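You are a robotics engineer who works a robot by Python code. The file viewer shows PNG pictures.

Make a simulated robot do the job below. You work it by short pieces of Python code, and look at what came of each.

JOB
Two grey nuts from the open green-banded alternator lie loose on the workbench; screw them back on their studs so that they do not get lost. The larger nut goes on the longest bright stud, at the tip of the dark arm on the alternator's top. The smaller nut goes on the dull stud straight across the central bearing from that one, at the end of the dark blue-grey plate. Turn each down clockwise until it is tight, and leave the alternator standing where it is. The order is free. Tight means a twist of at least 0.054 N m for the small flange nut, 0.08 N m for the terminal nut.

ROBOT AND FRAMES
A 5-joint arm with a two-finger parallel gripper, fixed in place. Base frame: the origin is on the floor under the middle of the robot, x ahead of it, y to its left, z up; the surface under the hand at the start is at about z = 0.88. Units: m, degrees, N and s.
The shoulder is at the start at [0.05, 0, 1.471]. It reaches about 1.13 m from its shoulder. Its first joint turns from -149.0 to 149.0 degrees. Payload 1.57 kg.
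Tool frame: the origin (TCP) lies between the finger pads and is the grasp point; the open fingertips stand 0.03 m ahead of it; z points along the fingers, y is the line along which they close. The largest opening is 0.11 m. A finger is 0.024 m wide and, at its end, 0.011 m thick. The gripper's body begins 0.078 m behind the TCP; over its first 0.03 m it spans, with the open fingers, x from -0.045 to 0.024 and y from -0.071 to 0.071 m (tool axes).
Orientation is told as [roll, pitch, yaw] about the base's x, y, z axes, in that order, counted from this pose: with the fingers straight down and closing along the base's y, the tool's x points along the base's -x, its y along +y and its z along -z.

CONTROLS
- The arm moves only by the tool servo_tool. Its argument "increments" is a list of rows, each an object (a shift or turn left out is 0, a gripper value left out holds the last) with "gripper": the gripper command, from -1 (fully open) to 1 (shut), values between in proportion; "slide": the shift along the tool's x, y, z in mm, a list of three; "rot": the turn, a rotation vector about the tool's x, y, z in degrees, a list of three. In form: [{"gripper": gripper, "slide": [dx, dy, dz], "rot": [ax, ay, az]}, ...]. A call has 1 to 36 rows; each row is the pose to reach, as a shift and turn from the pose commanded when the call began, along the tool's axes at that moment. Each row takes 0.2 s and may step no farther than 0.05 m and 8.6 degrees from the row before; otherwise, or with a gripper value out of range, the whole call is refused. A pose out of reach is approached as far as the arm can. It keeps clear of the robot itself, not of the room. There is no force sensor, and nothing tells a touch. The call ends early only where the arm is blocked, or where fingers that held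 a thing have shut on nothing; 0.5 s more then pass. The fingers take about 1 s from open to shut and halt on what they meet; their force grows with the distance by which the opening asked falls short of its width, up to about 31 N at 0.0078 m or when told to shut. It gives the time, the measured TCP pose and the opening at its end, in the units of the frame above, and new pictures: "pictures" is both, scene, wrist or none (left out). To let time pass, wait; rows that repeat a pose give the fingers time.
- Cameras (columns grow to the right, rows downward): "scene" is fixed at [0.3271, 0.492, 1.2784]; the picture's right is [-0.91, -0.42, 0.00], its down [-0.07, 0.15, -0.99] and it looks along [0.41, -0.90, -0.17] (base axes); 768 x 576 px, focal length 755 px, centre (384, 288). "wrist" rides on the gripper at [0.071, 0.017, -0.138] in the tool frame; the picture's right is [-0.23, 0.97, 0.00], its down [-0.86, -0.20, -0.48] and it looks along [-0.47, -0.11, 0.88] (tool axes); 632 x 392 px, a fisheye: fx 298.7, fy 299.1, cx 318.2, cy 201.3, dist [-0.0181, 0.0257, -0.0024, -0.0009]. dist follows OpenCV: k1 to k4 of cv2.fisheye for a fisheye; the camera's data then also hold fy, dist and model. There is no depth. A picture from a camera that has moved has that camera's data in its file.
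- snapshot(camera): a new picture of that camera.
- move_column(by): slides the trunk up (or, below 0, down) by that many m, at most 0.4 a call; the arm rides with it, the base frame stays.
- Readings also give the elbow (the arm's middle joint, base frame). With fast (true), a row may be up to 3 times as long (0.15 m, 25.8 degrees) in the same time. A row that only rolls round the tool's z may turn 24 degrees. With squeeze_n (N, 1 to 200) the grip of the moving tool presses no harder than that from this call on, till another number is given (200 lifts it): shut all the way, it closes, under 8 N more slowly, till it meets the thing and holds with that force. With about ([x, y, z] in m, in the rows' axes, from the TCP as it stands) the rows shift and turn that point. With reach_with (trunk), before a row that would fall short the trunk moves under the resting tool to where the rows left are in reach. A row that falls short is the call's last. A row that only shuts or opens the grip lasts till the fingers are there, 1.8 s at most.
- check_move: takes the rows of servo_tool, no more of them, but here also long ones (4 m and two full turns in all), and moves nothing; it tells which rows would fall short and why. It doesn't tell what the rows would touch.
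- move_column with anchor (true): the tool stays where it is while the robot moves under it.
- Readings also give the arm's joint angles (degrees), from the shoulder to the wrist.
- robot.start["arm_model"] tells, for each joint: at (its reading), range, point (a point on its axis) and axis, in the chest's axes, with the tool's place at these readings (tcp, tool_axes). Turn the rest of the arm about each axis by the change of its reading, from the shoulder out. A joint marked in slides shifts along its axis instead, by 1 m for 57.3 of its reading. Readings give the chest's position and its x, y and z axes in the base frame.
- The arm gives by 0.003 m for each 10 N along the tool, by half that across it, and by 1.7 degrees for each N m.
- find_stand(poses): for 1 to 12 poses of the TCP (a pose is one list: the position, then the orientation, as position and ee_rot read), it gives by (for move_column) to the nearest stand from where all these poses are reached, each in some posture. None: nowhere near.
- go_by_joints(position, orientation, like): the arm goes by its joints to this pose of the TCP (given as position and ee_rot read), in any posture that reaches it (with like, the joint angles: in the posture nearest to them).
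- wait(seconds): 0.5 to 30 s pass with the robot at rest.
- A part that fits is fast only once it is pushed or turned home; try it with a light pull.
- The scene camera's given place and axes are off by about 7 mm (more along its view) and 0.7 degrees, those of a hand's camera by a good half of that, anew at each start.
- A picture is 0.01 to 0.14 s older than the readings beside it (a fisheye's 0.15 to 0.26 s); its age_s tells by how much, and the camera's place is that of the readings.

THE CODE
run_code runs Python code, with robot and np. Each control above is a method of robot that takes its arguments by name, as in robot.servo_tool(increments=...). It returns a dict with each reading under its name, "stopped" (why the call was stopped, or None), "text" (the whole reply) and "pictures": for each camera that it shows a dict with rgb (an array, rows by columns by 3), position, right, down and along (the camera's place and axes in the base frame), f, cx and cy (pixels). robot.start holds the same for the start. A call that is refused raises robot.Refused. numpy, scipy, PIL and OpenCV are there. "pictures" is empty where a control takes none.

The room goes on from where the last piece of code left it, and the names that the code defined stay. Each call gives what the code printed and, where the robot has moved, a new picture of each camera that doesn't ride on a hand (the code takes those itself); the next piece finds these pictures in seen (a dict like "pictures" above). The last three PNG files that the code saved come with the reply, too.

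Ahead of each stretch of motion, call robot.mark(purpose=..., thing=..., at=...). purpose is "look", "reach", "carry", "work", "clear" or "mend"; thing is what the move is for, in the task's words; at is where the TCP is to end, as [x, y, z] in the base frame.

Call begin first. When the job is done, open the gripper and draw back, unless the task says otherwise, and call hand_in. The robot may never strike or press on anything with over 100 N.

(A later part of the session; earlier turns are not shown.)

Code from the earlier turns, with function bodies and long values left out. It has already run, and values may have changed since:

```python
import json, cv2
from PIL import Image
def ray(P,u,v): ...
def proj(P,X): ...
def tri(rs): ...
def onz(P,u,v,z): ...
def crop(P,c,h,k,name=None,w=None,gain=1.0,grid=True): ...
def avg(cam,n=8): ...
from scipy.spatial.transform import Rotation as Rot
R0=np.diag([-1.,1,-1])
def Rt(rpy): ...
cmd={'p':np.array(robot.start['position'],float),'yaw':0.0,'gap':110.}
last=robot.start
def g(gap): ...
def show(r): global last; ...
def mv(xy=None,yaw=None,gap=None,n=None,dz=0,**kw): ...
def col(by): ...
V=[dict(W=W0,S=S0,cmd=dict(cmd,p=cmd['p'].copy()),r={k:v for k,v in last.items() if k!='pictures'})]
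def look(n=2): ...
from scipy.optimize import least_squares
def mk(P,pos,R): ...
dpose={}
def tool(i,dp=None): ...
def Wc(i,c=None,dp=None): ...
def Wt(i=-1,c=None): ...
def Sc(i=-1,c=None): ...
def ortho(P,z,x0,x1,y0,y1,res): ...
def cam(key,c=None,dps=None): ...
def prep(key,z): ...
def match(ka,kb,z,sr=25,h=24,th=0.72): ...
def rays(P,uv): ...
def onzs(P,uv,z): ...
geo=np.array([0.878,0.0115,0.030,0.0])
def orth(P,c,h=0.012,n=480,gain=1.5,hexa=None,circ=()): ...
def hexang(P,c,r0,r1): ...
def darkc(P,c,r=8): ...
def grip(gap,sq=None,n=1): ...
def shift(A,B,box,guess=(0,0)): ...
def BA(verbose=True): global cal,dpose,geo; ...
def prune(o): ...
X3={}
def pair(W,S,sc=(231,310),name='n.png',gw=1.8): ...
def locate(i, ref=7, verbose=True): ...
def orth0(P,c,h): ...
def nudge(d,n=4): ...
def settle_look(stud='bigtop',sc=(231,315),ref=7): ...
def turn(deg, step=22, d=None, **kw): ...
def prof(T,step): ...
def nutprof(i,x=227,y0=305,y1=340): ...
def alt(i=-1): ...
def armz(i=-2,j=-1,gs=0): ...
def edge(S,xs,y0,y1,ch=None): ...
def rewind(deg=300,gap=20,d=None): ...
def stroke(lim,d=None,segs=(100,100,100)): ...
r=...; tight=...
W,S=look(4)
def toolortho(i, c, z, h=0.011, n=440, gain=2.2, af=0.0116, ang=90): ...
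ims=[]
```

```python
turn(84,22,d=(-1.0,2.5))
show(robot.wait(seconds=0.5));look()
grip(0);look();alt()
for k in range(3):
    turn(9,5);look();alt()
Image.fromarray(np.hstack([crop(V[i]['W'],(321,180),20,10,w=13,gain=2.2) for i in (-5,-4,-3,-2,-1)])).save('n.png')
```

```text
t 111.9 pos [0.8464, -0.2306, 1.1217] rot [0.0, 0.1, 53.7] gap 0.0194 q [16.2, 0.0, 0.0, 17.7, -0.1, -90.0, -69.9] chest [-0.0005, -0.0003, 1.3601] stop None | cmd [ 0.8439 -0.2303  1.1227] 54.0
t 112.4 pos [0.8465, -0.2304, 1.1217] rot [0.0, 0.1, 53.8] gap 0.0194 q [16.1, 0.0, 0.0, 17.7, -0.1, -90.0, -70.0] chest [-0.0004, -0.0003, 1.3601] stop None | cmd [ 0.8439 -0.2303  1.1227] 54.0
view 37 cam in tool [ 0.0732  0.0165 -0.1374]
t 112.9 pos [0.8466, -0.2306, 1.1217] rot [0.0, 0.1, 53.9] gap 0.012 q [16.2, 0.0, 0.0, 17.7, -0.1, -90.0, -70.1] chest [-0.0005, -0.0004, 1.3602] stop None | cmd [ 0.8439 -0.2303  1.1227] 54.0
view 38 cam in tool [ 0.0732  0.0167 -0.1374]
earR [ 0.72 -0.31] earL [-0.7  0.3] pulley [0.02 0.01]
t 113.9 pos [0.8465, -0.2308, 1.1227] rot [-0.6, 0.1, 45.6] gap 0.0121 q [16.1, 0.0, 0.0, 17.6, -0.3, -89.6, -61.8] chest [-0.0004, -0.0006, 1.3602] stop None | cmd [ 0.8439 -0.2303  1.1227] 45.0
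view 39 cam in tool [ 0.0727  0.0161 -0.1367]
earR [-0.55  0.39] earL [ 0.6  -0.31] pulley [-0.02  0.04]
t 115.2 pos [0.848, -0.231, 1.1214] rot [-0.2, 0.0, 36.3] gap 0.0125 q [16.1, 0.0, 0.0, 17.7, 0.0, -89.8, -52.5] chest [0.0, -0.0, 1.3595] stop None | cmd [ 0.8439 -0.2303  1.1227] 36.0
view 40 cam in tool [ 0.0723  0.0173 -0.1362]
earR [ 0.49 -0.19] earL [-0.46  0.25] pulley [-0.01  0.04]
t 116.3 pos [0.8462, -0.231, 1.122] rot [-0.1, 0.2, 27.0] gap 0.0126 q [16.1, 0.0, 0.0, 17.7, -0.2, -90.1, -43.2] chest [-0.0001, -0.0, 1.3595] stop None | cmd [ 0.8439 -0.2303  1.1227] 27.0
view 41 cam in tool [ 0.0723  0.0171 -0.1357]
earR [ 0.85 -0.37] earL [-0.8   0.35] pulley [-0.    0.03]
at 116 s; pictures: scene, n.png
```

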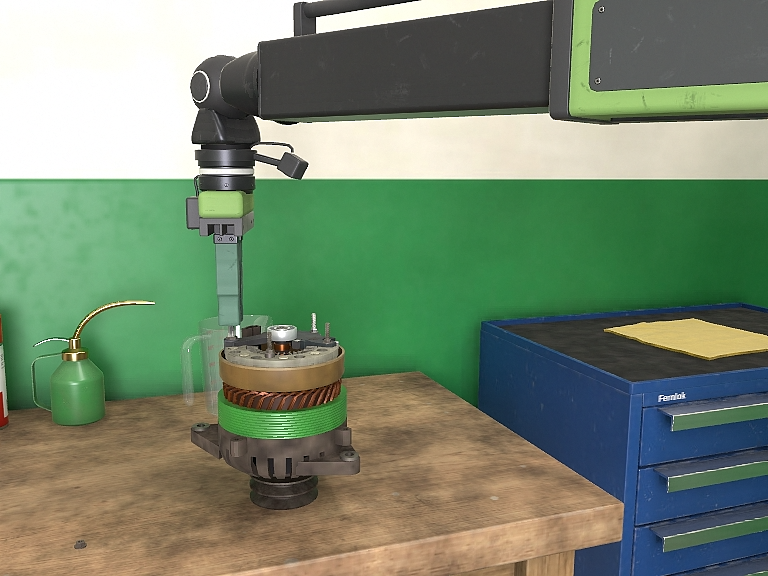

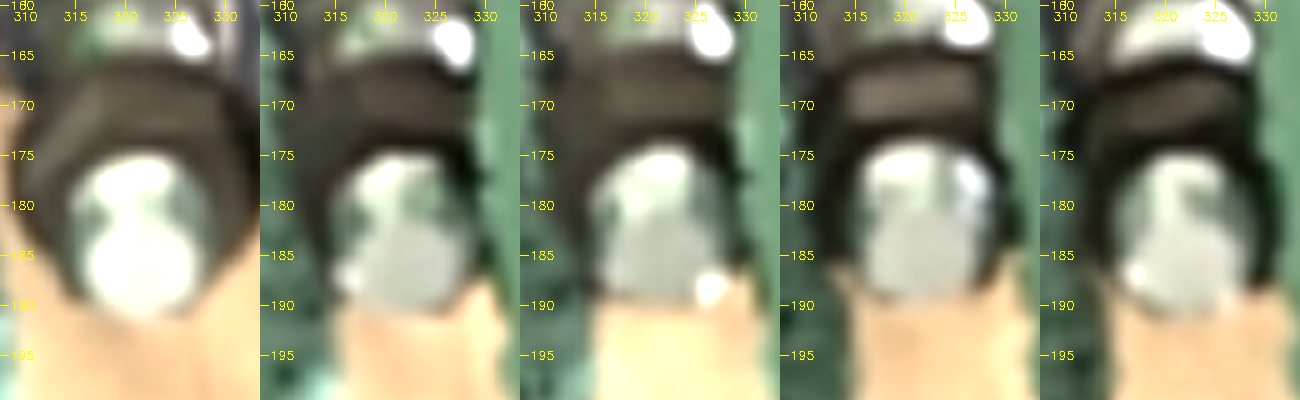

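```python
turn(88,22)
show(robot.wait(seconds=0.5));Wa,Sa=look(4);alt()
robot.mark(purpose='work',thing='light pull on the larger nut',at=[0.846,-0.231,1.1245])
grip(0,12)
col(0.002)
show(robot.wait(seconds=0.5));W,S=look(4);alt();armz(gs=2)
Image.fromarray(np.hstack([crop(V[i]['S'],(231,316),12,16,w=12,gain=1.5) for i in (36,-2,-1)])).save('n2.png')
```

```text
t 117.8 pos [0.8456, -0.2312, 1.1225] rot [-0.2, -0.1, -60.8] gap 0.0111 q [16.1, 0.0, 0.0, 17.7, -0.3, -90.1, 44.7] chest [-0.0003, -0.0002, 1.3595] stop None | cmd [ 0.8439 -0.2303  1.1227] -61.0
t 118.3 pos [0.8456, -0.2312, 1.1225] rot [-0.2, -0.1, -60.8] gap 0.0111 q [16.1, 0.0, 0.0, 17.7, -0.3, -90.0, 44.8] chest [-0.0003, -0.0002, 1.3595] stop None | cmd [ 0.8439 -0.2303  1.1227] -61.0
view 42 cam in tool [ 0.0714  0.0161 -0.1367]
earR [-0.15  0.14] earL [ 0.22 -0.13] pulley [0.01 0.02]
t 118.7 pos [0.8456, -0.2309, 1.1225] rot [-0.3, -0.2, -61.0] gap 0.0115 q [16.1, 0.0, 0.0, 17.7, -0.4, -90.1, 45.0] chest [-0.0003, -0.0002, 1.3595] stop None | cmd [ 0.8439 -0.2303  1.1227] -61.0
t 119.7 pos [0.8463, -0.2317, 1.1238] rot [-0.2, -0.1, -61.3] gap 0.0116 q [16.1, 0.0, 0.0, 17.7, -0.2, -90.0, 45.2] chest [0.0002, -0.0004, 1.3625] stop None | cmd [ 0.8439 -0.2303  1.1247] -61.0
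t 120.2 pos [0.8463, -0.2317, 1.1238] rot [-0.1, -0.1, -61.3] gap 0.0116 q [16.1, 0.0, 0.0, 17.7, -0.2, -90.0, 45.2] chest [0.0001, -0.0004, 1.3625] stop None | cmd [ 0.8439 -0.2303  1.1247] -61.0
view 43 cam in tool [ 0.0716  0.0158 -0.137 ]
earR [0.05 0.03] earL [ 0.01 -0.01] pulley [-0.02  0.01]
arm moved up mm 1.94
at 120 s; pictures: scene, n2.png
```

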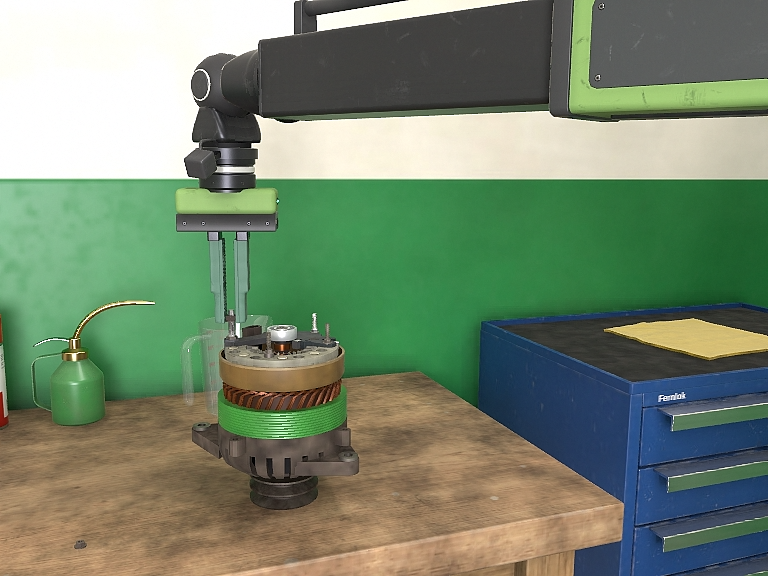

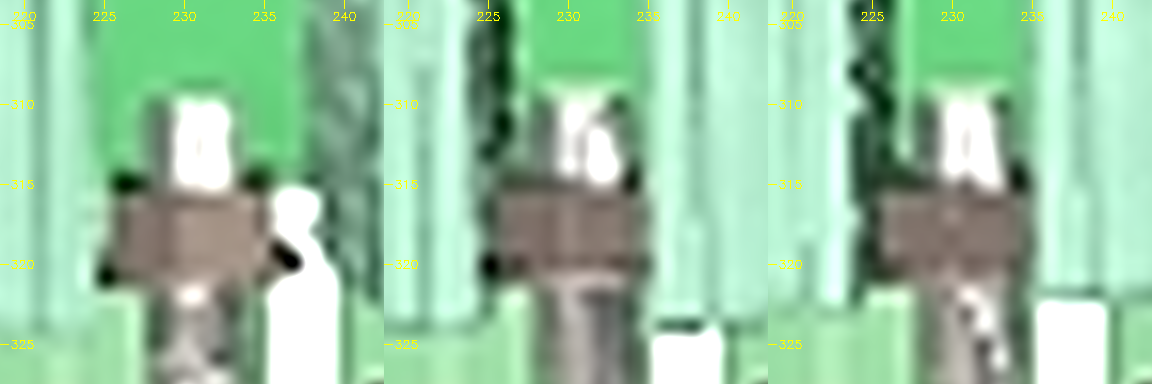

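```python
ims=[]
for i in (7,16,17,31):
    uv=proj(Wc(i),[0.9155,-0.054,0.883]);c,_=darkc(V[i]['W'],uv,7);print(i,uv,c,onz(Wc(i),*c,0.882));ims.append(crop(V[i]['W'],c,10,14,gain=1.6))
ims.append(crop(V[0]['S'],(80,544),10,14,gain=1.6))
print(onz(Sc(0),79.6,541,0.8852),onz(Sc(0),80,546,0.8803))
print('handle end',onz(Wc(7),189,229,0.90),'ear',onz(Wc(7),278,92,0.965))
Image.fromarray(np.hstack(ims)).save('n.png')
```

```text
7 [235.32107471 194.04693494] [235.49760008 192.64019405] [ 0.91598974 -0.05592545  0.882     ]
16 [230.0395126  203.20395475] [230.25473491 201.5865531 ] [ 0.91598426 -0.05615926  0.882     ]
17 [179.65121717  80.50980625] [180.74361573  79.40607554] [ 0.91655782 -0.05545404  0.882     ]
31 [176.52822111  91.17074651] [178.32470591  89.73499256] [ 0.91654572 -0.05672837  0.882     ]
[ 0.91559198 -0.05292371  0.8852    ] [ 0.91441497 -0.05196763  0.8803    ]
handle end [0.97421657 0.03287826 0.9       ] ear [ 0.89950163 -0.24138556  0.965     ]
at 120 s; pictures: n.png
```

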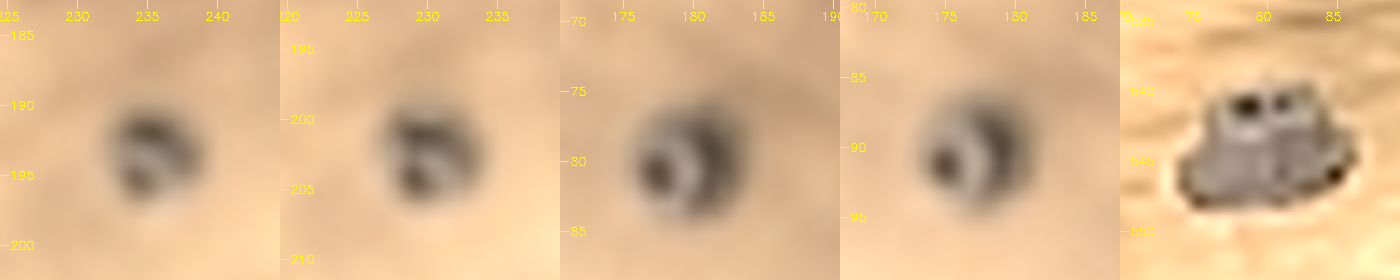

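```python
NB,e=tri([ray(Wc(7),234.4,195.3),ray(Wc(16),229,204.5),ray(Sc(0),79.6,541)]);print(NB,e)
robot.mark(purpose='clear',thing='larger nut',at=[0.846,-0.231,1.153])
grip(20,200)
col(0.028)
robot.mark(purpose='reach',thing='smaller nut',at=[float(NB[0]),float(NB[1]),0.911])
mv((NB[0]-0.0012,NB[1]+0.0003),142,n=36)
col(0.9215-cmd['p'][2])
show(robot.wait(seconds=0.5))
W,S=look(4);iB=len(V)-1
a=np.hstack([crop(W,(322,172),28,10,gain=1.6),crop(S,(80,535),28,10,gain=1.4)])
Image.fromarray(a).save('n.png')
```

```text
[ 0.91599784 -0.05282864  0.88528115] [np.float64(0.0001763516178226429), np.float64(0.00022845907225400964), np.float64(0.0003870266645515217)]
t 121.1 pos [0.8481, -0.2309, 1.1238] rot [-0.1, 0.0, -60.9] gap 0.0197 q [16.1, 0.0, 0.0, 17.7, -0.2, -90.0, 44.8] chest [-0.0003, 0.0001, 1.3623] stop None | cmd [ 0.8439 -0.2303  1.1247] -61.0
t 122.0 pos [0.846, -0.2316, 1.1532] rot [-0.2, -0.1, -60.8] gap 0.0197 q [16.1, 0.0, 0.0, 17.7, -0.2, -90.0, 44.7] chest [-0.0005, 0.0003, 1.3908] stop None | cmd [ 0.8439 -0.2303  1.1527] -61.0
t 129.7 pos [0.9189, -0.0528, 1.153] rot [0.2, 0.0, 142.0] gap 0.0197 q [3.4, 0.0, 0.0, 20.0, -0.2, -90.0, -145.4] chest [-0.0004, 0.0003, 1.3905] stop None | cmd [ 0.9148 -0.0525  1.1527] 142.0
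t 132.7 pos [0.9182, -0.0523, 0.9198] rot [0.2, 0.0, 142.0] gap 0.0197 q [3.4, 0.0, 0.0, 20.0, -0.2, -90.0, -145.4] chest [-0.0008, 0.0008, 1.1592] stop None | cmd [ 0.9148 -0.0525  0.9215] 142.0
t 133.2 pos [0.9182, -0.0523, 0.92] rot [0.2, 0.0, 142.0] gap 0.0197 q [3.4, 0.0, 0.0, 20.0, -0.2, -90.0, -145.4] chest [-0.0007, 0.0008, 1.1595] stop None | cmd [ 0.9148 -0.0525  0.9215] 142.0
view 44 cam in tool [ 0.0703  0.0177 -0.1386]
at 133 s; pictures: scene, n.png
```

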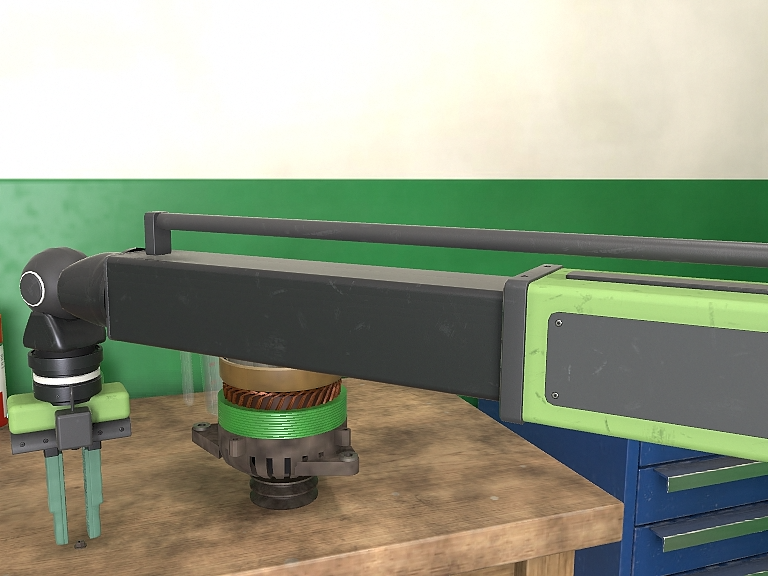

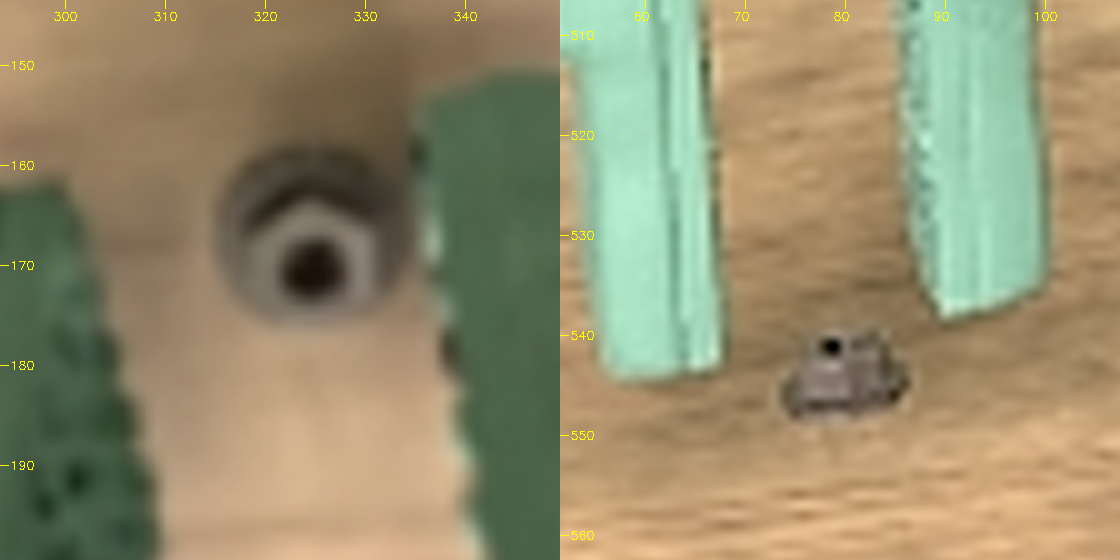

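```python
def locate2(i,refs):
    ms=[(k,match(k,('W',i),geo[0],sr=8,th=0.7)) for k in refs];ms=[(k,m) for k,m in ms if len(m)]
    Xs=np.vstack([onzs(cam(k),m[:,:2],geo[0]) for k,m in ms]);uv=np.vstack([m[:,2:] for k,m in ms])
    def res(x):
        d=x/1000;return np.r_[((proj(Wc(i,None,d),Xs)-uv)/0.6).ravel(),d/np.array([.001,.001,.002,.002,.002,.005])]
    s=least_squares(res,np.zeros(6),loss='soft_l1');dpose[i]=s.x/1000;p,R=tool(i)
    print('loc',i,[(k,len(m)) for k,m in ms],'rms',np.sqrt(np.mean(s.fun**2)).round(2),'p',(p*1000).round(2),Rot.from_matrix(R@R0.T).as_euler('xyz',degrees=True).round(2))
    return p,R
p,R=locate2(iB,[('W',7),('S',0),('W',0)])
cB,rr=darkc(W,(324.5,170.5),5);print(cB,rr)
X,e=tri([ray(Wc(iB),*cB),ray(Sc(0),79.6,541)]);print(X,e,R.T@(X-p)*1000)
for z in (0.8848,0.8853,0.8858):
    X=onz(Wc(iB),*cB,z);print(z,X,R.T@(X-p)*1000)
X=onz(Wc(iB),*cB,0.8853)
print(hexang(Wc(iB),X,0.0036,0.0048))
Xf=X.copy();Xf[2]=0.8805
Image.fromarray(np.hstack([orth(Wc(iB),X,h=0.009,gain=1.8,hexa=(0.0078,40),circ=(0.002,)),orth(Wc(iB),Xf,h=0.009,gain=1.8,circ=(0.0062,))])).save('n.png')
```

```text
loc 44 [(('W', 7), 37), (('S', 0), 19)] rms 1.83 p [917.12 -51.48 920.94] [  0.14   0.06 141.92]
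[324.81006915 170.57637937] 3.063208
[ 0.91575698 -0.05299548  0.88511858] [np.float64(5.869808306798657e-05), np.float64(5.8698083067943874e-05)] [-0.17431785  1.94298533 35.8258007 ]
0.8848 [ 0.91570676 -0.05285308  0.8848    ] [-0.30200038  1.86109647 36.144055  ]
0.8853 [ 0.91584805 -0.05300879  0.8853    ] [-0.09423449  1.89773391 35.64435719]
0.8858 [ 0.91598934 -0.05316449  0.8858    ] [ 0.1135314   1.93437135 35.14465938]
[(np.float64(3.6), np.float64(42.3), np.float64(1.0)), (np.float64(3.9), np.float64(42.5), np.float64(1.4)), (np.float64(4.2), np.float64(42.9), np.float64(1.7)), (np.float64(4.5), np.float64(43.3), np.float64(1.7)), (np.float64(4.8), np.float64(43.4), np.float64(1.4))]
at 133 s; pictures: n.png
```

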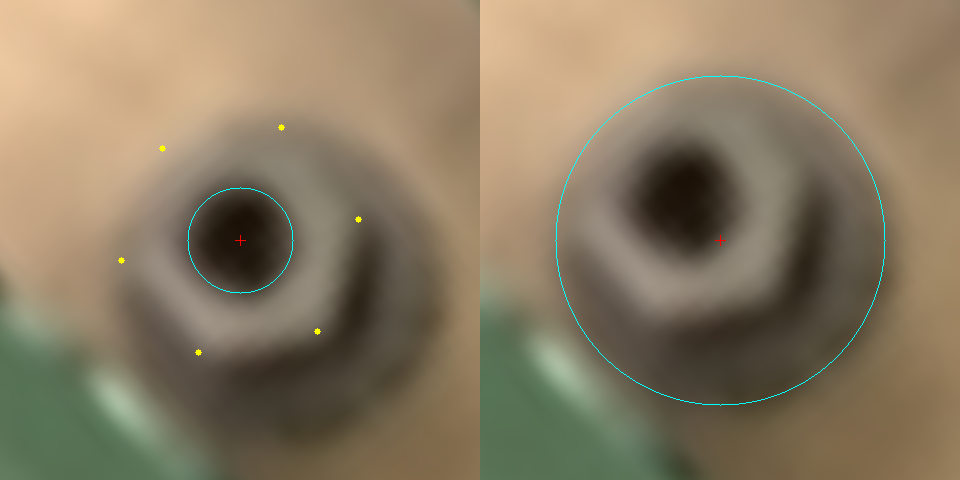

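```python
mv(cmd['p'][:2]+[-0.0014,-0.0016],133.5,n=3)
col(-0.0092)
show(robot.wait(seconds=0.5))
W,S=look(3);i=len(V)-1
p,R=locate2(i,[('W',iB)])
cB2,rr=darkc(W,(322.5,178),5);X=onz(Wc(i),*cB2,0.88512);print(cB2,X,R.T@(X-p)*1000)
a=np.hstack([crop(W,(322,172),28,10,gain=1.6),crop(S,(80,535),28,10,gain=1.4)])
Image.fromarray(a).save('n.png')
```

```text
t 134.2 pos [0.9151, -0.0537, 0.9214] rot [0.1, 0.1, 133.8] gap 0.0197 q [3.4, 0.0, 0.0, 19.9, -0.2, -90.0, -137.2] chest [-0.0008, 0.0008, 1.1594] stop None | cmd [ 0.9134 -0.0541  0.9215] 133.5
t 135.1 pos [0.9158, -0.053, 0.9123] rot [0.1, 0.1, 133.8] gap 0.0197 q [3.5, 0.0, 0.0, 19.9, -0.2, -90.0, -137.2] chest [-0.0001, -0.0001, 1.1496] stop None | cmd [ 0.9134 -0.0541  0.9123] 133.5
t 135.7 pos [0.9158, -0.0529, 0.9123] rot [0.1, 0.1, 133.8] gap 0.0197 q [3.4, 0.0, 0.0, 19.9, -0.2, -90.0, -137.2] chest [0.0, -0.0001, 1.1497] stop None | cmd [ 0.9134 -0.0541  0.9123] 133.5
view 45 cam in tool [ 0.0715  0.0171 -0.1375]
loc 45 [(('W', 44), 56)] rms 1.27 p [915.13 -52.32 911.61] [  0.21   0.26 133.65]
[321.1395902  175.92013542] [ 0.91593975 -0.05292136  0.88512   ] [ 0.87590514 -0.26582881 26.4962248 ]
at 136 s; pictures: scene, n.png
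```

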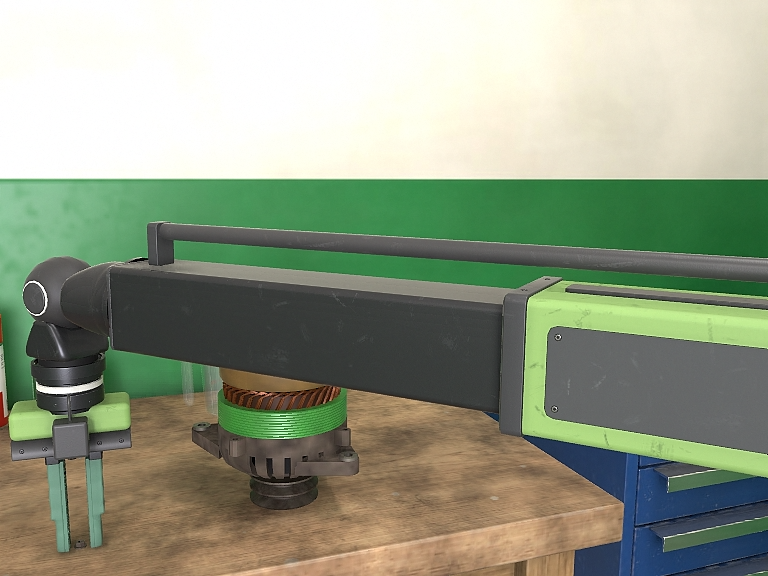

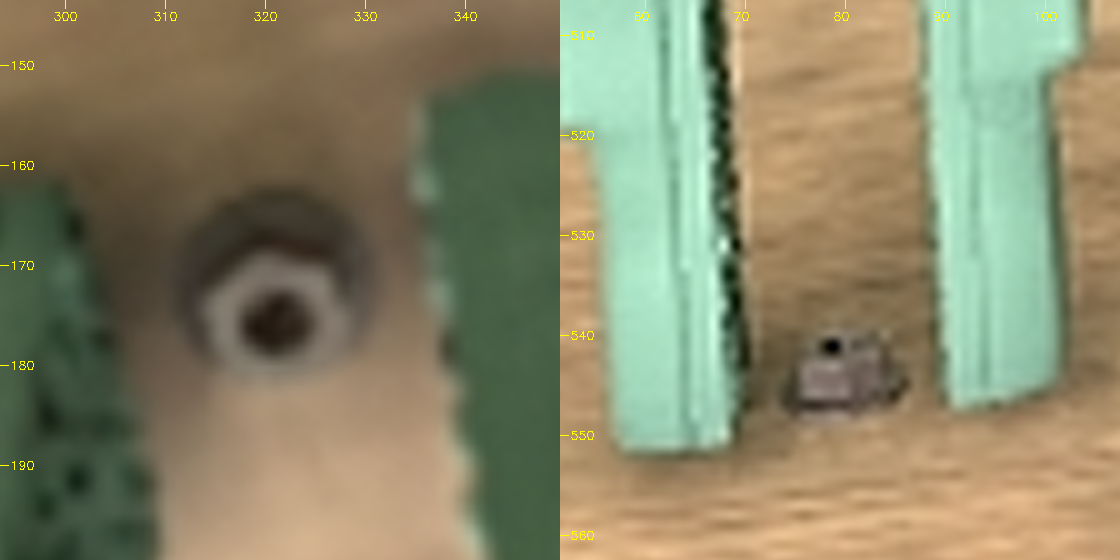

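```python
grip(0,14)
W,S=look(3);i=len(V)-1
a=np.hstack([crop(W,(322,172),20,14,gain=2.2),crop(S,(80,540),20,14,gain=1.4)])
Image.fromarray(a).save('n.png')
```

```text
t 136.7 pos [0.9157, -0.0529, 0.9123] rot [0.3, 0.0, 133.5] gap 0.0071 q [3.4, 0.0, 0.0, 19.9, -0.2, -90.0, -137.0] chest [0.0, -0.0001, 1.1497] stop None | cmd [ 0.9134 -0.0541  0.9123] 133.5
view 46 cam in tool [ 0.0712  0.0175 -0.1376]
at 137 s; pictures: scene, n.png
```

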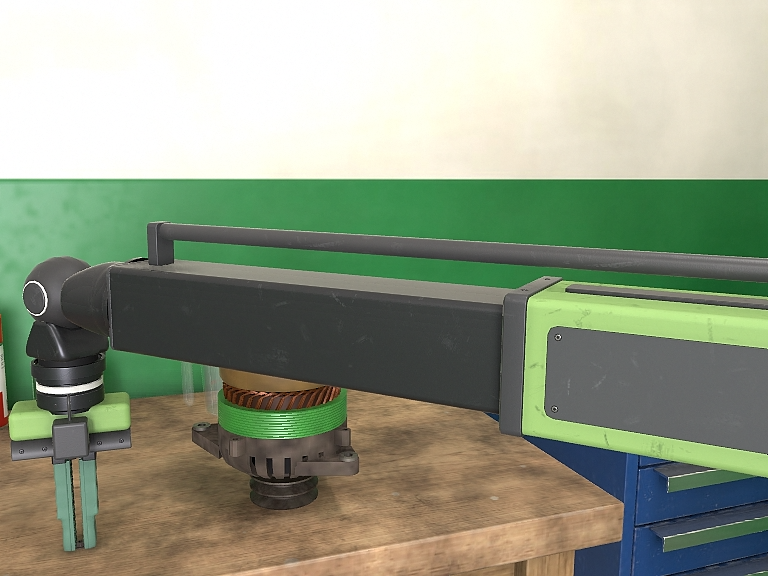

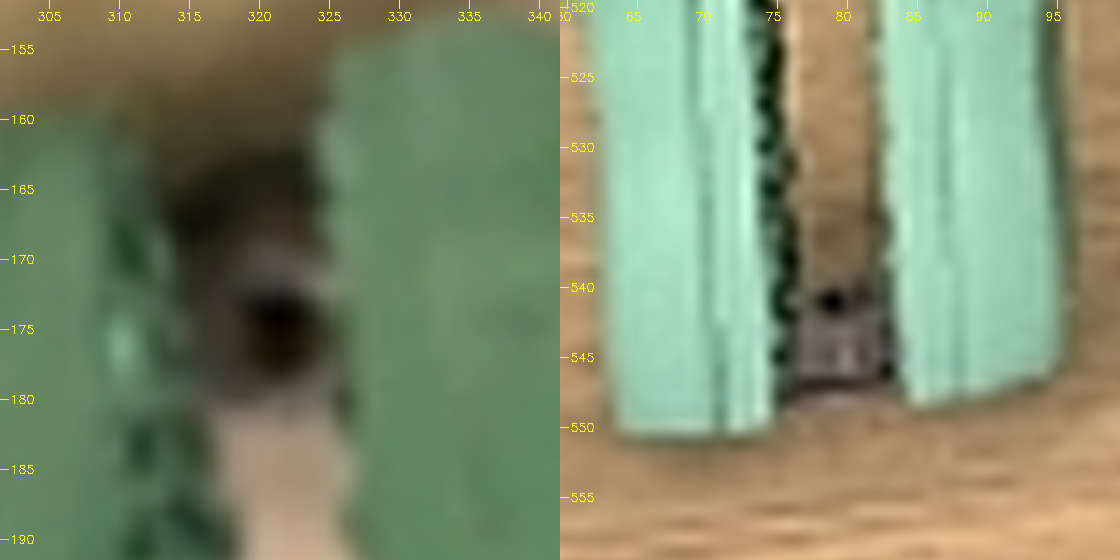

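```python
robot.mark(purpose='carry',thing='smaller nut to the dull stud',at=[0.7405,-0.2729,1.118])
col(1.143-cmd['p'][2])
mv((0.7391,-0.2735),118.4,n=13)
show(robot.wait(seconds=0.5))
W,S=look(4);iD=len(V)-1;alt()
a=np.hstack([crop(W,(321,165),24,14,w=18,gain=2.2),crop(S,(327,318),24,14,w=20,gain=1.3)])
Image.fromarray(a).save('n.png')
Image.fromarray(W['rgb'].astype(np.uint8)).resize((1264,784),Image.LANCZOS).save('w.png')
p,R=locate(iD,[7,1])
print('stud top in tool',(R.T@(X3['dulltop']-p)*1000).round(2),'actual-cmd',((p-cmd['p'])*1000).round(2))
```

```text
t 139.8 pos [0.9147, -0.0537, 1.1431] rot [0.3, 0.0, 133.6] gap 0.0071 q [3.5, 0.0, 0.0, 19.9, -0.2, -90.0, -137.0] chest [-0.0002, 0.0002, 1.3805] stop None | cmd [ 0.9134 -0.0541  1.143 ] 133.5
t 142.8 pos [0.7429, -0.2722, 1.144] rot [-0.3, 0.0, 118.4] gap 0.0071 q [21.5, 0.0, 0.0, 12.8, 0.3, -89.9, -139.9] chest [-0.0003, 0.0001, 1.3806] stop None | cmd [ 0.7391 -0.2735  1.143 ] 118.4
t 143.3 pos [0.743, -0.2721, 1.144] rot [-0.2, 0.0, 118.4] gap 0.0071 q [21.5, 0.0, 0.0, 12.8, 0.2, -90.0, -139.9] chest [-0.0003, 0.0002, 1.3806] stop None | cmd [ 0.7391 -0.2735  1.143 ] 118.4
view 47 cam in tool [ 0.0705  0.0184 -0.1346]
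earR [0.14 0.12] earL [-0.  0.] pulley [-0.01  0.01]
loc 47 189 ['bearing', 's2', 'hole'] rms 0.82 p [ 742.47 -272.01 1142.94] [ -0.26  -0.16 118.37] tip [ 742.55 -271.87 1112.94]
stud top in tool [ 1.22  2.38 50.02] actual-cmd [ 3.37  1.49 -0.06]
at 143 s; pictures: scene, n.png, w.png
```

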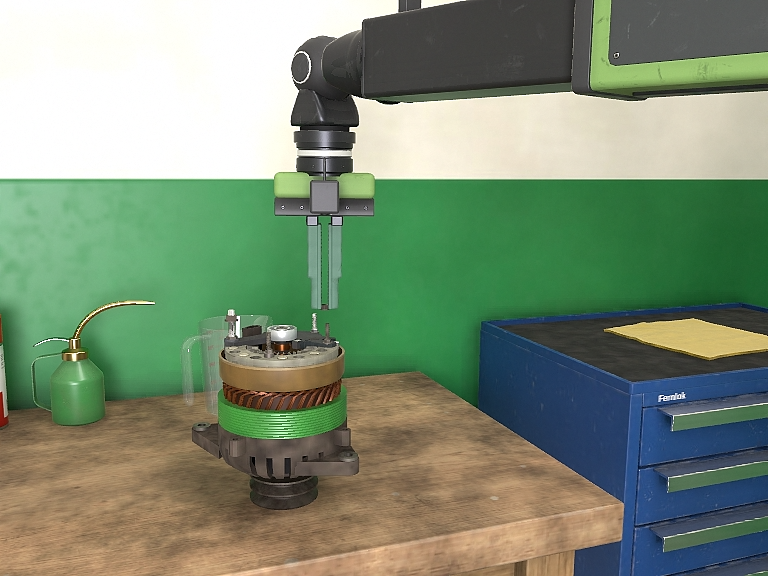

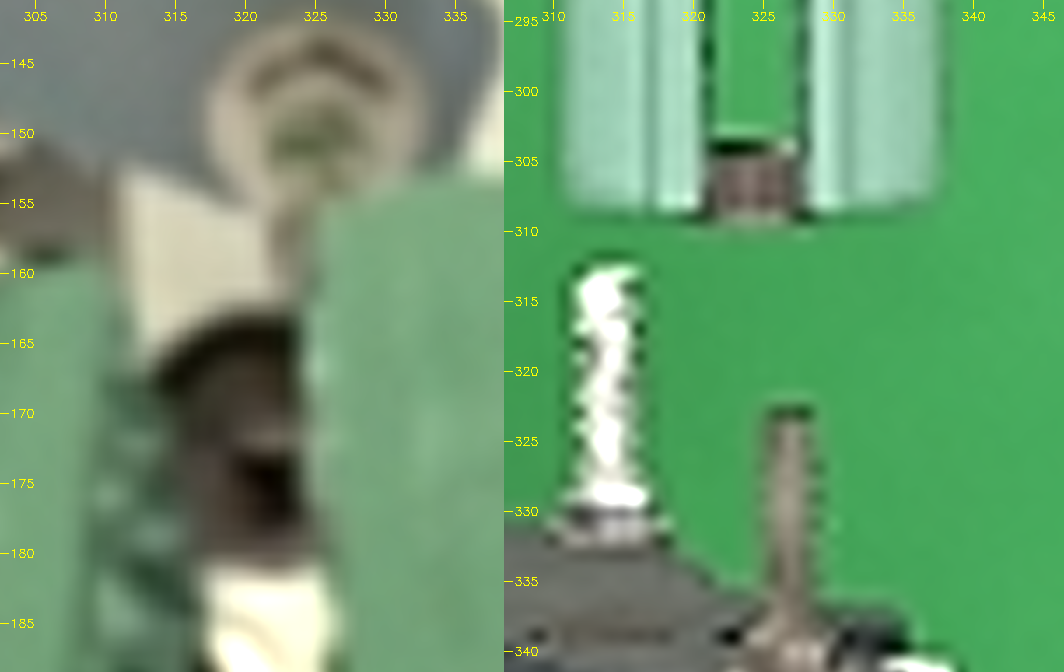

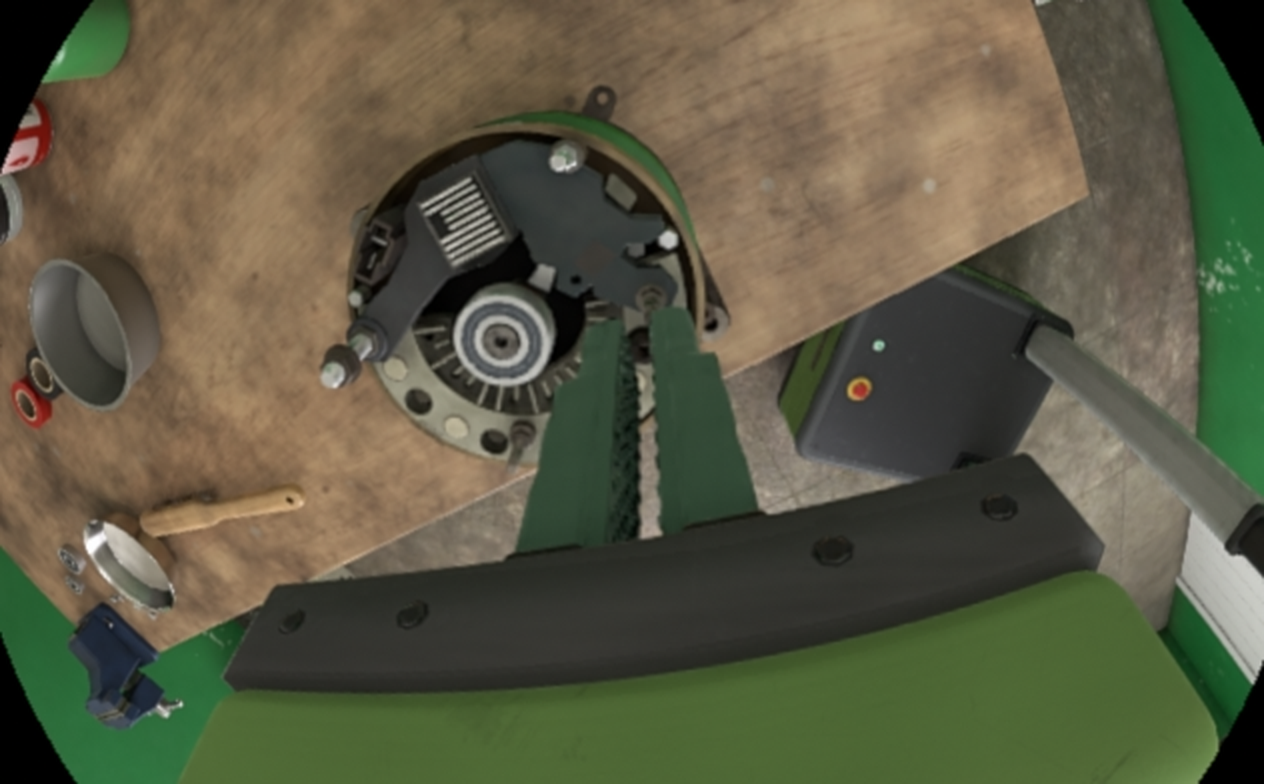

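```python
Xb,e=tri([ray(Wc(iD),325.0,149.3),ray(Wc(0),260.5,90),ray(Sc(0),326.9,341.7),ray(Wc(7),458,156)]);print('base',Xb*1000,np.round(e,4),R.T@(Xb-p)*1000)
nudge((-1.3,-0.9),3)
col(-0.0148)
def small_look():
    show(robot.wait(seconds=0.5))
    W,S=look(4);i=len(V)-1
    a=np.hstack([crop(W,(321,167),24,14,w=18,gain=2.4),crop(S,(327,325),24,14,w=20,gain=1.3)])
    Image.fromarray(a).save('n.png')
    p,R=locate(i,[iD])
    print('stud top in tool',(R.T@(X3['dulltop']-p)*1000).round(2),'base',(R.T@(Xb-p)*1000).round(2),'actual-cmd',((p-cmd['p'])*1000).round(2))
    return W,S,p,R
W,S,p,R=small_look()
```

```text
base [ 740.55997094 -273.86555047 1070.8372435 ] [0.0002 0.0002 0.0002 0.0002] [ 0.93290786  2.88982951 72.08722363]
t 144.1 pos [0.7403, -0.2726, 1.1432] rot [-0.2, 0.0, 118.4] gap 0.0071 q [21.7, 0.0, 0.0, 12.7, 0.2, -89.9, -140.1] chest [-0.0003, 0.0002, 1.3806] stop None | cmd [ 0.7378 -0.2744  1.143 ] 118.4
t 144.9 pos [0.7404, -0.2743, 1.1278] rot [-0.2, 0.0, 118.4] gap 0.0071 q [21.7, 0.0, 0.0, 12.7, 0.2, -90.0, -140.1] chest [-0.0003, -0.0004, 1.3651] stop None | cmd [ 0.7378 -0.2744  1.1282] 118.4
t 145.4 pos [0.7404, -0.2745, 1.128] rot [-0.2, 0.0, 118.4] gap 0.0071 q [21.7, 0.0, 0.0, 12.7, 0.2, -90.0, -140.1] chest [-0.0003, -0.0004, 1.3652] stop None | cmd [ 0.7378 -0.2744  1.1282] 118.4
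view 48 cam in tool [ 0.0714  0.0178 -0.1354]
loc 48 167 ['bearing', 'hole'] rms 0.37 p [ 740.01 -273.72 1127.7 ] [ -0.17  -0.13 118.38] tip [ 740.06 -273.62 1097.7 ]
stud top in tool [ 0.82 -0.72 34.8 ] base [ 0.52 -0.24 56.87] actual-cmd [ 2.21  0.68 -0.5 ]
at 145 s; pictures: scene, n.png
```

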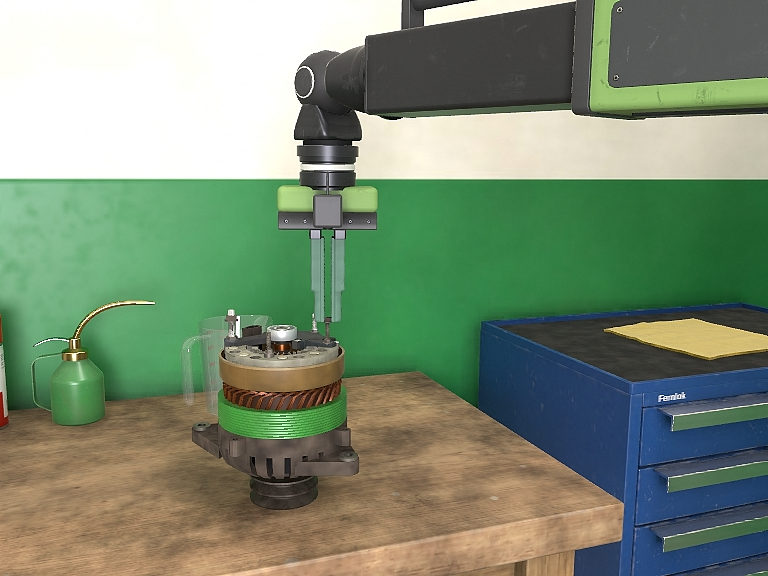

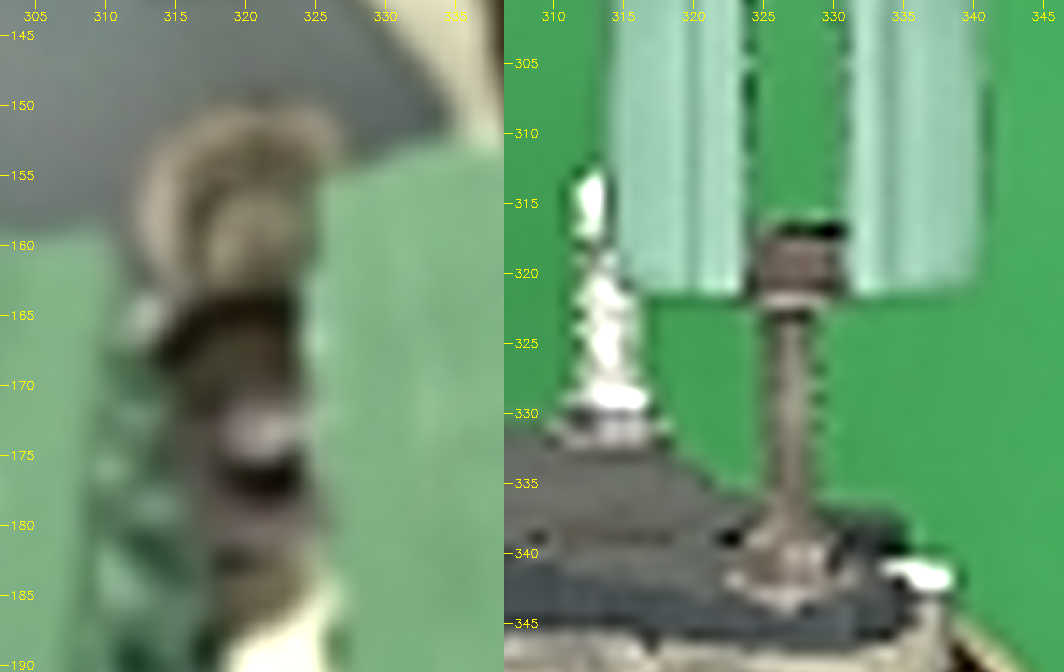

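```python
print('nut in tool',onz(Wt(46),321.4,175.3,0.0265)*1000)
nudge((0.3,0.85),3)
W,S,p,R=small_look()
```

```text
nut in tool [ 1.22701989 -0.02938601 26.5       ]
t 146.0 pos [0.7415, -0.273, 1.1289] rot [-0.2, 0.0, 118.4] gap 0.0071 q [21.7, 0.0, 0.0, 12.8, 0.2, -90.0, -140.0] chest [-0.0001, 0.0006, 1.3662] stop None | cmd [ 0.7381 -0.2736  1.1282] 118.4
t 146.5 pos [0.7415, -0.273, 1.1289] rot [-0.2, 0.0, 118.4] gap 0.0071 q [21.7, 0.0, 0.0, 12.8, 0.2, -90.0, -140.1] chest [-0.0001, 0.0006, 1.3661] stop None | cmd [ 0.7381 -0.2736  1.1282] 118.4
view 49 cam in tool [ 0.0716  0.0193 -0.136 ]
loc 49 171 ['bearing', 'hole'] rms 0.51 p [ 740.79 -273.27 1128.56] [ -0.2   -0.13 118.38] tip [ 740.85 -273.16 1098.56]
stud top in tool [ 0.84  0.2  35.65] base [ 0.55  0.69 57.72] actual-cmd [2.69 0.28 0.36]
at 147 s; pictures: scene, n.png
```

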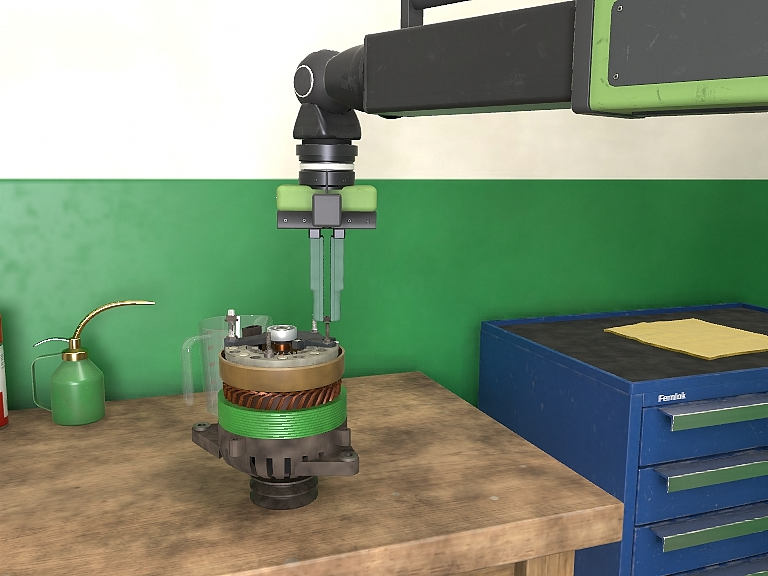

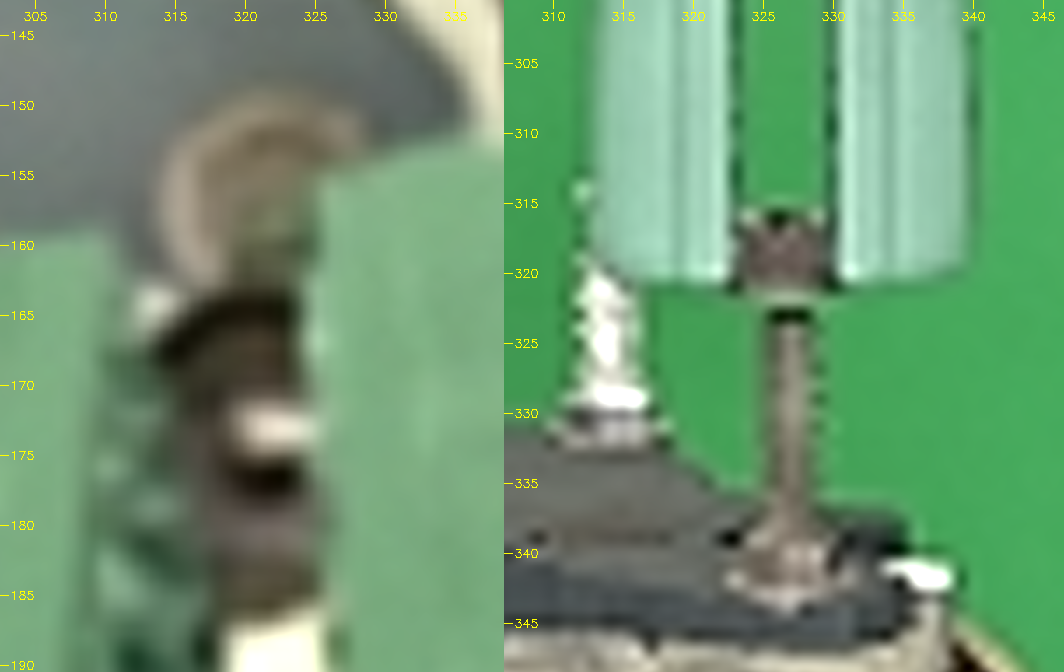

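```python
col(-0.005)
W,S,p,R=small_look();alt()
```

```text
t 147.2 pos [0.7408, -0.2736, 1.1225] rot [-0.2, 0.0, 118.4] gap 0.0071 q [21.7, 0.0, 0.0, 12.8, 0.2, -90.0, -140.1] chest [-0.0002, 0.0, 1.3612] stop None | cmd [ 0.7381 -0.2736  1.1232] 118.4
t 147.7 pos [0.7408, -0.2736, 1.1226] rot [-0.2, 0.0, 118.4] gap 0.0071 q [21.7, 0.0, 0.0, 12.8, 0.2, -90.0, -140.1] chest [-0.0002, 0.0, 1.3612] stop None | cmd [ 0.7381 -0.2736  1.1232] 118.4
view 50 cam in tool [ 0.0717  0.0174 -0.1372]
loc 50 163 ['bearing', 'hole'] rms 0.41 p [ 740.65 -273.37 1123.27] [ -0.2   -0.14 118.38] tip [ 740.71 -273.25 1093.27]
stud top in tool [ 0.82  0.02 30.37] base [ 0.52  0.5  52.43] actual-cmd [2.55 0.18 0.07]
earR [0.13 0.13] earL [-0.   -0.01] pulley [-0.01  0.  ]
at 148 s; pictures: scene, n.png
```

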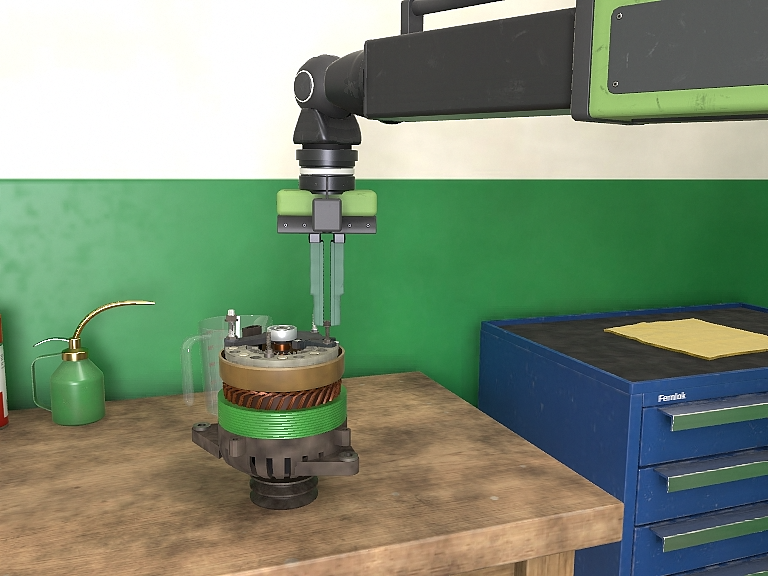

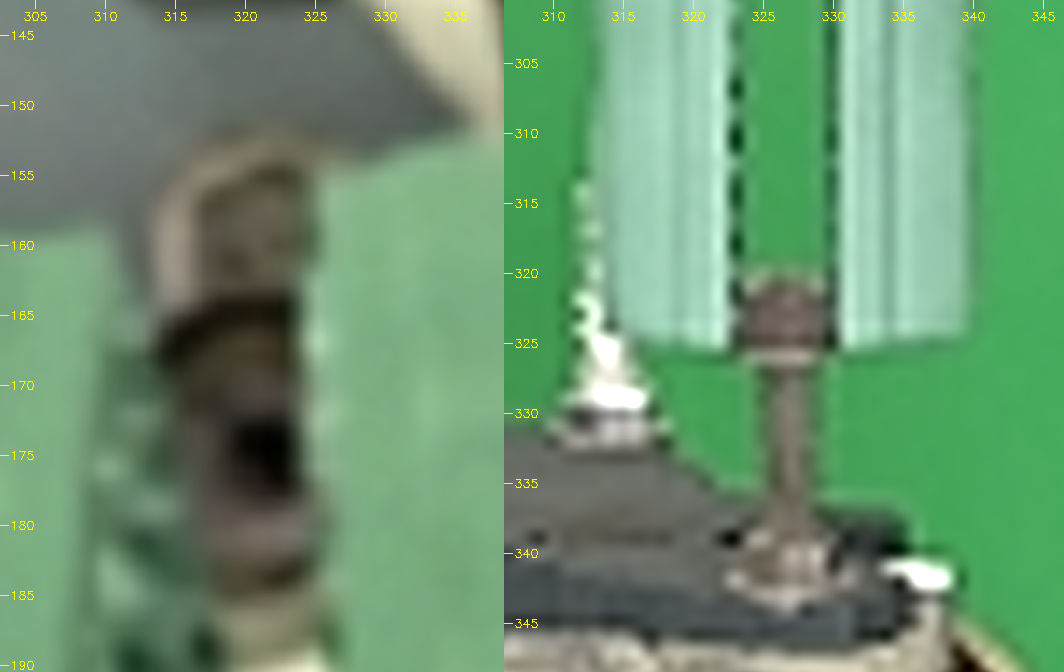

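```python
i0=len(V)-1
for k in range(5):
    col(-0.002)
    W,S,p,R=small_look()
    fl=shift(V[i0]['W'],W,(314,163,324,172))[0]
    hs=shift(V[i0]['S'],S,(275,185,380,300),(0,1.75*(k+1)))[0]
    ns=shift(V[i0]['S'],S,(323,322,331,329),(0,hs[1]))
    print('flange in wrist',fl,'hand',hs,'nut',ns)
    if hs[1]-ns[0][1]>0.5 or fl[1]>0.4 or (p-cmd['p'])[2]>0.0006 or abs(last['ee_rot'][0]+0.2)>0.15: break
Image.fromarray(np.hstack([crop(V[i]['S'],(327,328),18,12,w=8,gain=1.3) for i in range(i0,len(V))])).save('n2.png')
```

```text
t 148.4 pos [0.7403, -0.2724, 1.1203] rot [-0.2, 0.0, 118.4] gap 0.0071 q [21.7, 0.0, 0.0, 12.8, 0.2, -90.0, -140.1] chest [0.0005, 0.0004, 1.3587] stop None | cmd [ 0.7381 -0.2736  1.1212] 118.4
t 148.9 pos [0.7403, -0.2724, 1.1203] rot [-0.2, 0.0, 118.4] gap 0.0071 q [21.7, 0.0, 0.0, 12.8, 0.2, -90.0, -140.1] chest [0.0005, 0.0004, 1.3587] stop None | cmd [ 0.7381 -0.2736  1.1212] 118.4
view 51 cam in tool [ 0.0725  0.0183 -0.1373]
loc 51 162 ['bearing', 'hole'] rms 0.62 p [ 740.56 -273.31 1121.12] [ -0.2   -0.12 118.38] tip [ 740.62 -273.2  1091.12]
stud top in tool [ 0.9  -0.05 28.21] base [ 0.6   0.44 50.28] actual-cmd [ 2.46  0.24 -0.08]
flange in wrist [-0.28  0.05] hand [0.11 1.91] nut (array([0.15, 2.27], dtype=float32), 0.564)
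t 149.6 pos [0.7402, -0.2735, 1.1185] rot [-0.2, 0.0, 118.4] gap 0.0076 q [21.7, 0.0, 0.0, 12.8, 0.2, -90.0, -140.1] chest [0.0002, 0.0006, 1.3569] stop None | cmd [ 0.7381 -0.2736  1.1192] 118.4
t 150.1 pos [0.7402, -0.2734, 1.1185] rot [-0.1, -0.1, 118.5] gap 0.0072 q [21.7, 0.0, 0.0, 12.8, 0.2, -90.0, -140.1] chest [0.0002, 0.0006, 1.3569] stop None | cmd [ 0.7381 -0.2736  1.1192] 118.4
view 52 cam in tool [ 0.071   0.0177 -0.1369]
loc 52 162 ['bearing', 'hole'] rms 0.49 p [ 740.31 -273.38 1119.04] [ -0.17  -0.15 118.37] tip [ 740.35 -273.27 1089.04]
stud top in tool [ 0.96 -0.32 26.13] base [ 0.67  0.15 48.2 ] actual-cmd [ 2.21  0.17 -0.16]
Traceback (most recent call last):
  File "code57", line 8, in <module>
    ns=shift(V[i0]['S'],S,(323,322,331,329),(0,hs[1]))
  File "code14", line 6, in shift
    cc,M=cv2.findTransformECC(a[y0:y1,x0:x1].copy(),b,M,cv2.MOTION_TRANSLATION,(3,100,1e-6),None,3)
         ~~~~~~~~~~~~~~~~~~~~^^^^^^^^^^^^^^^^^^^^^^^^^^^^^^^^^^^^^^^^^^^^^^^^^^^^^^^^^^^^^^^^^^^^^^
cv2.error: OpenCV(4.12.0) /io/opencv/modules/video/src/ecc.cpp:589: error: (-7:Iterations do not converge) The algorithm stopped before its convergence. The correlation is going to be minimized. Images may be uncorrelated or non-overlapped in function 'findTransformECC'
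at 150 s; pictures: scene, n.png
```

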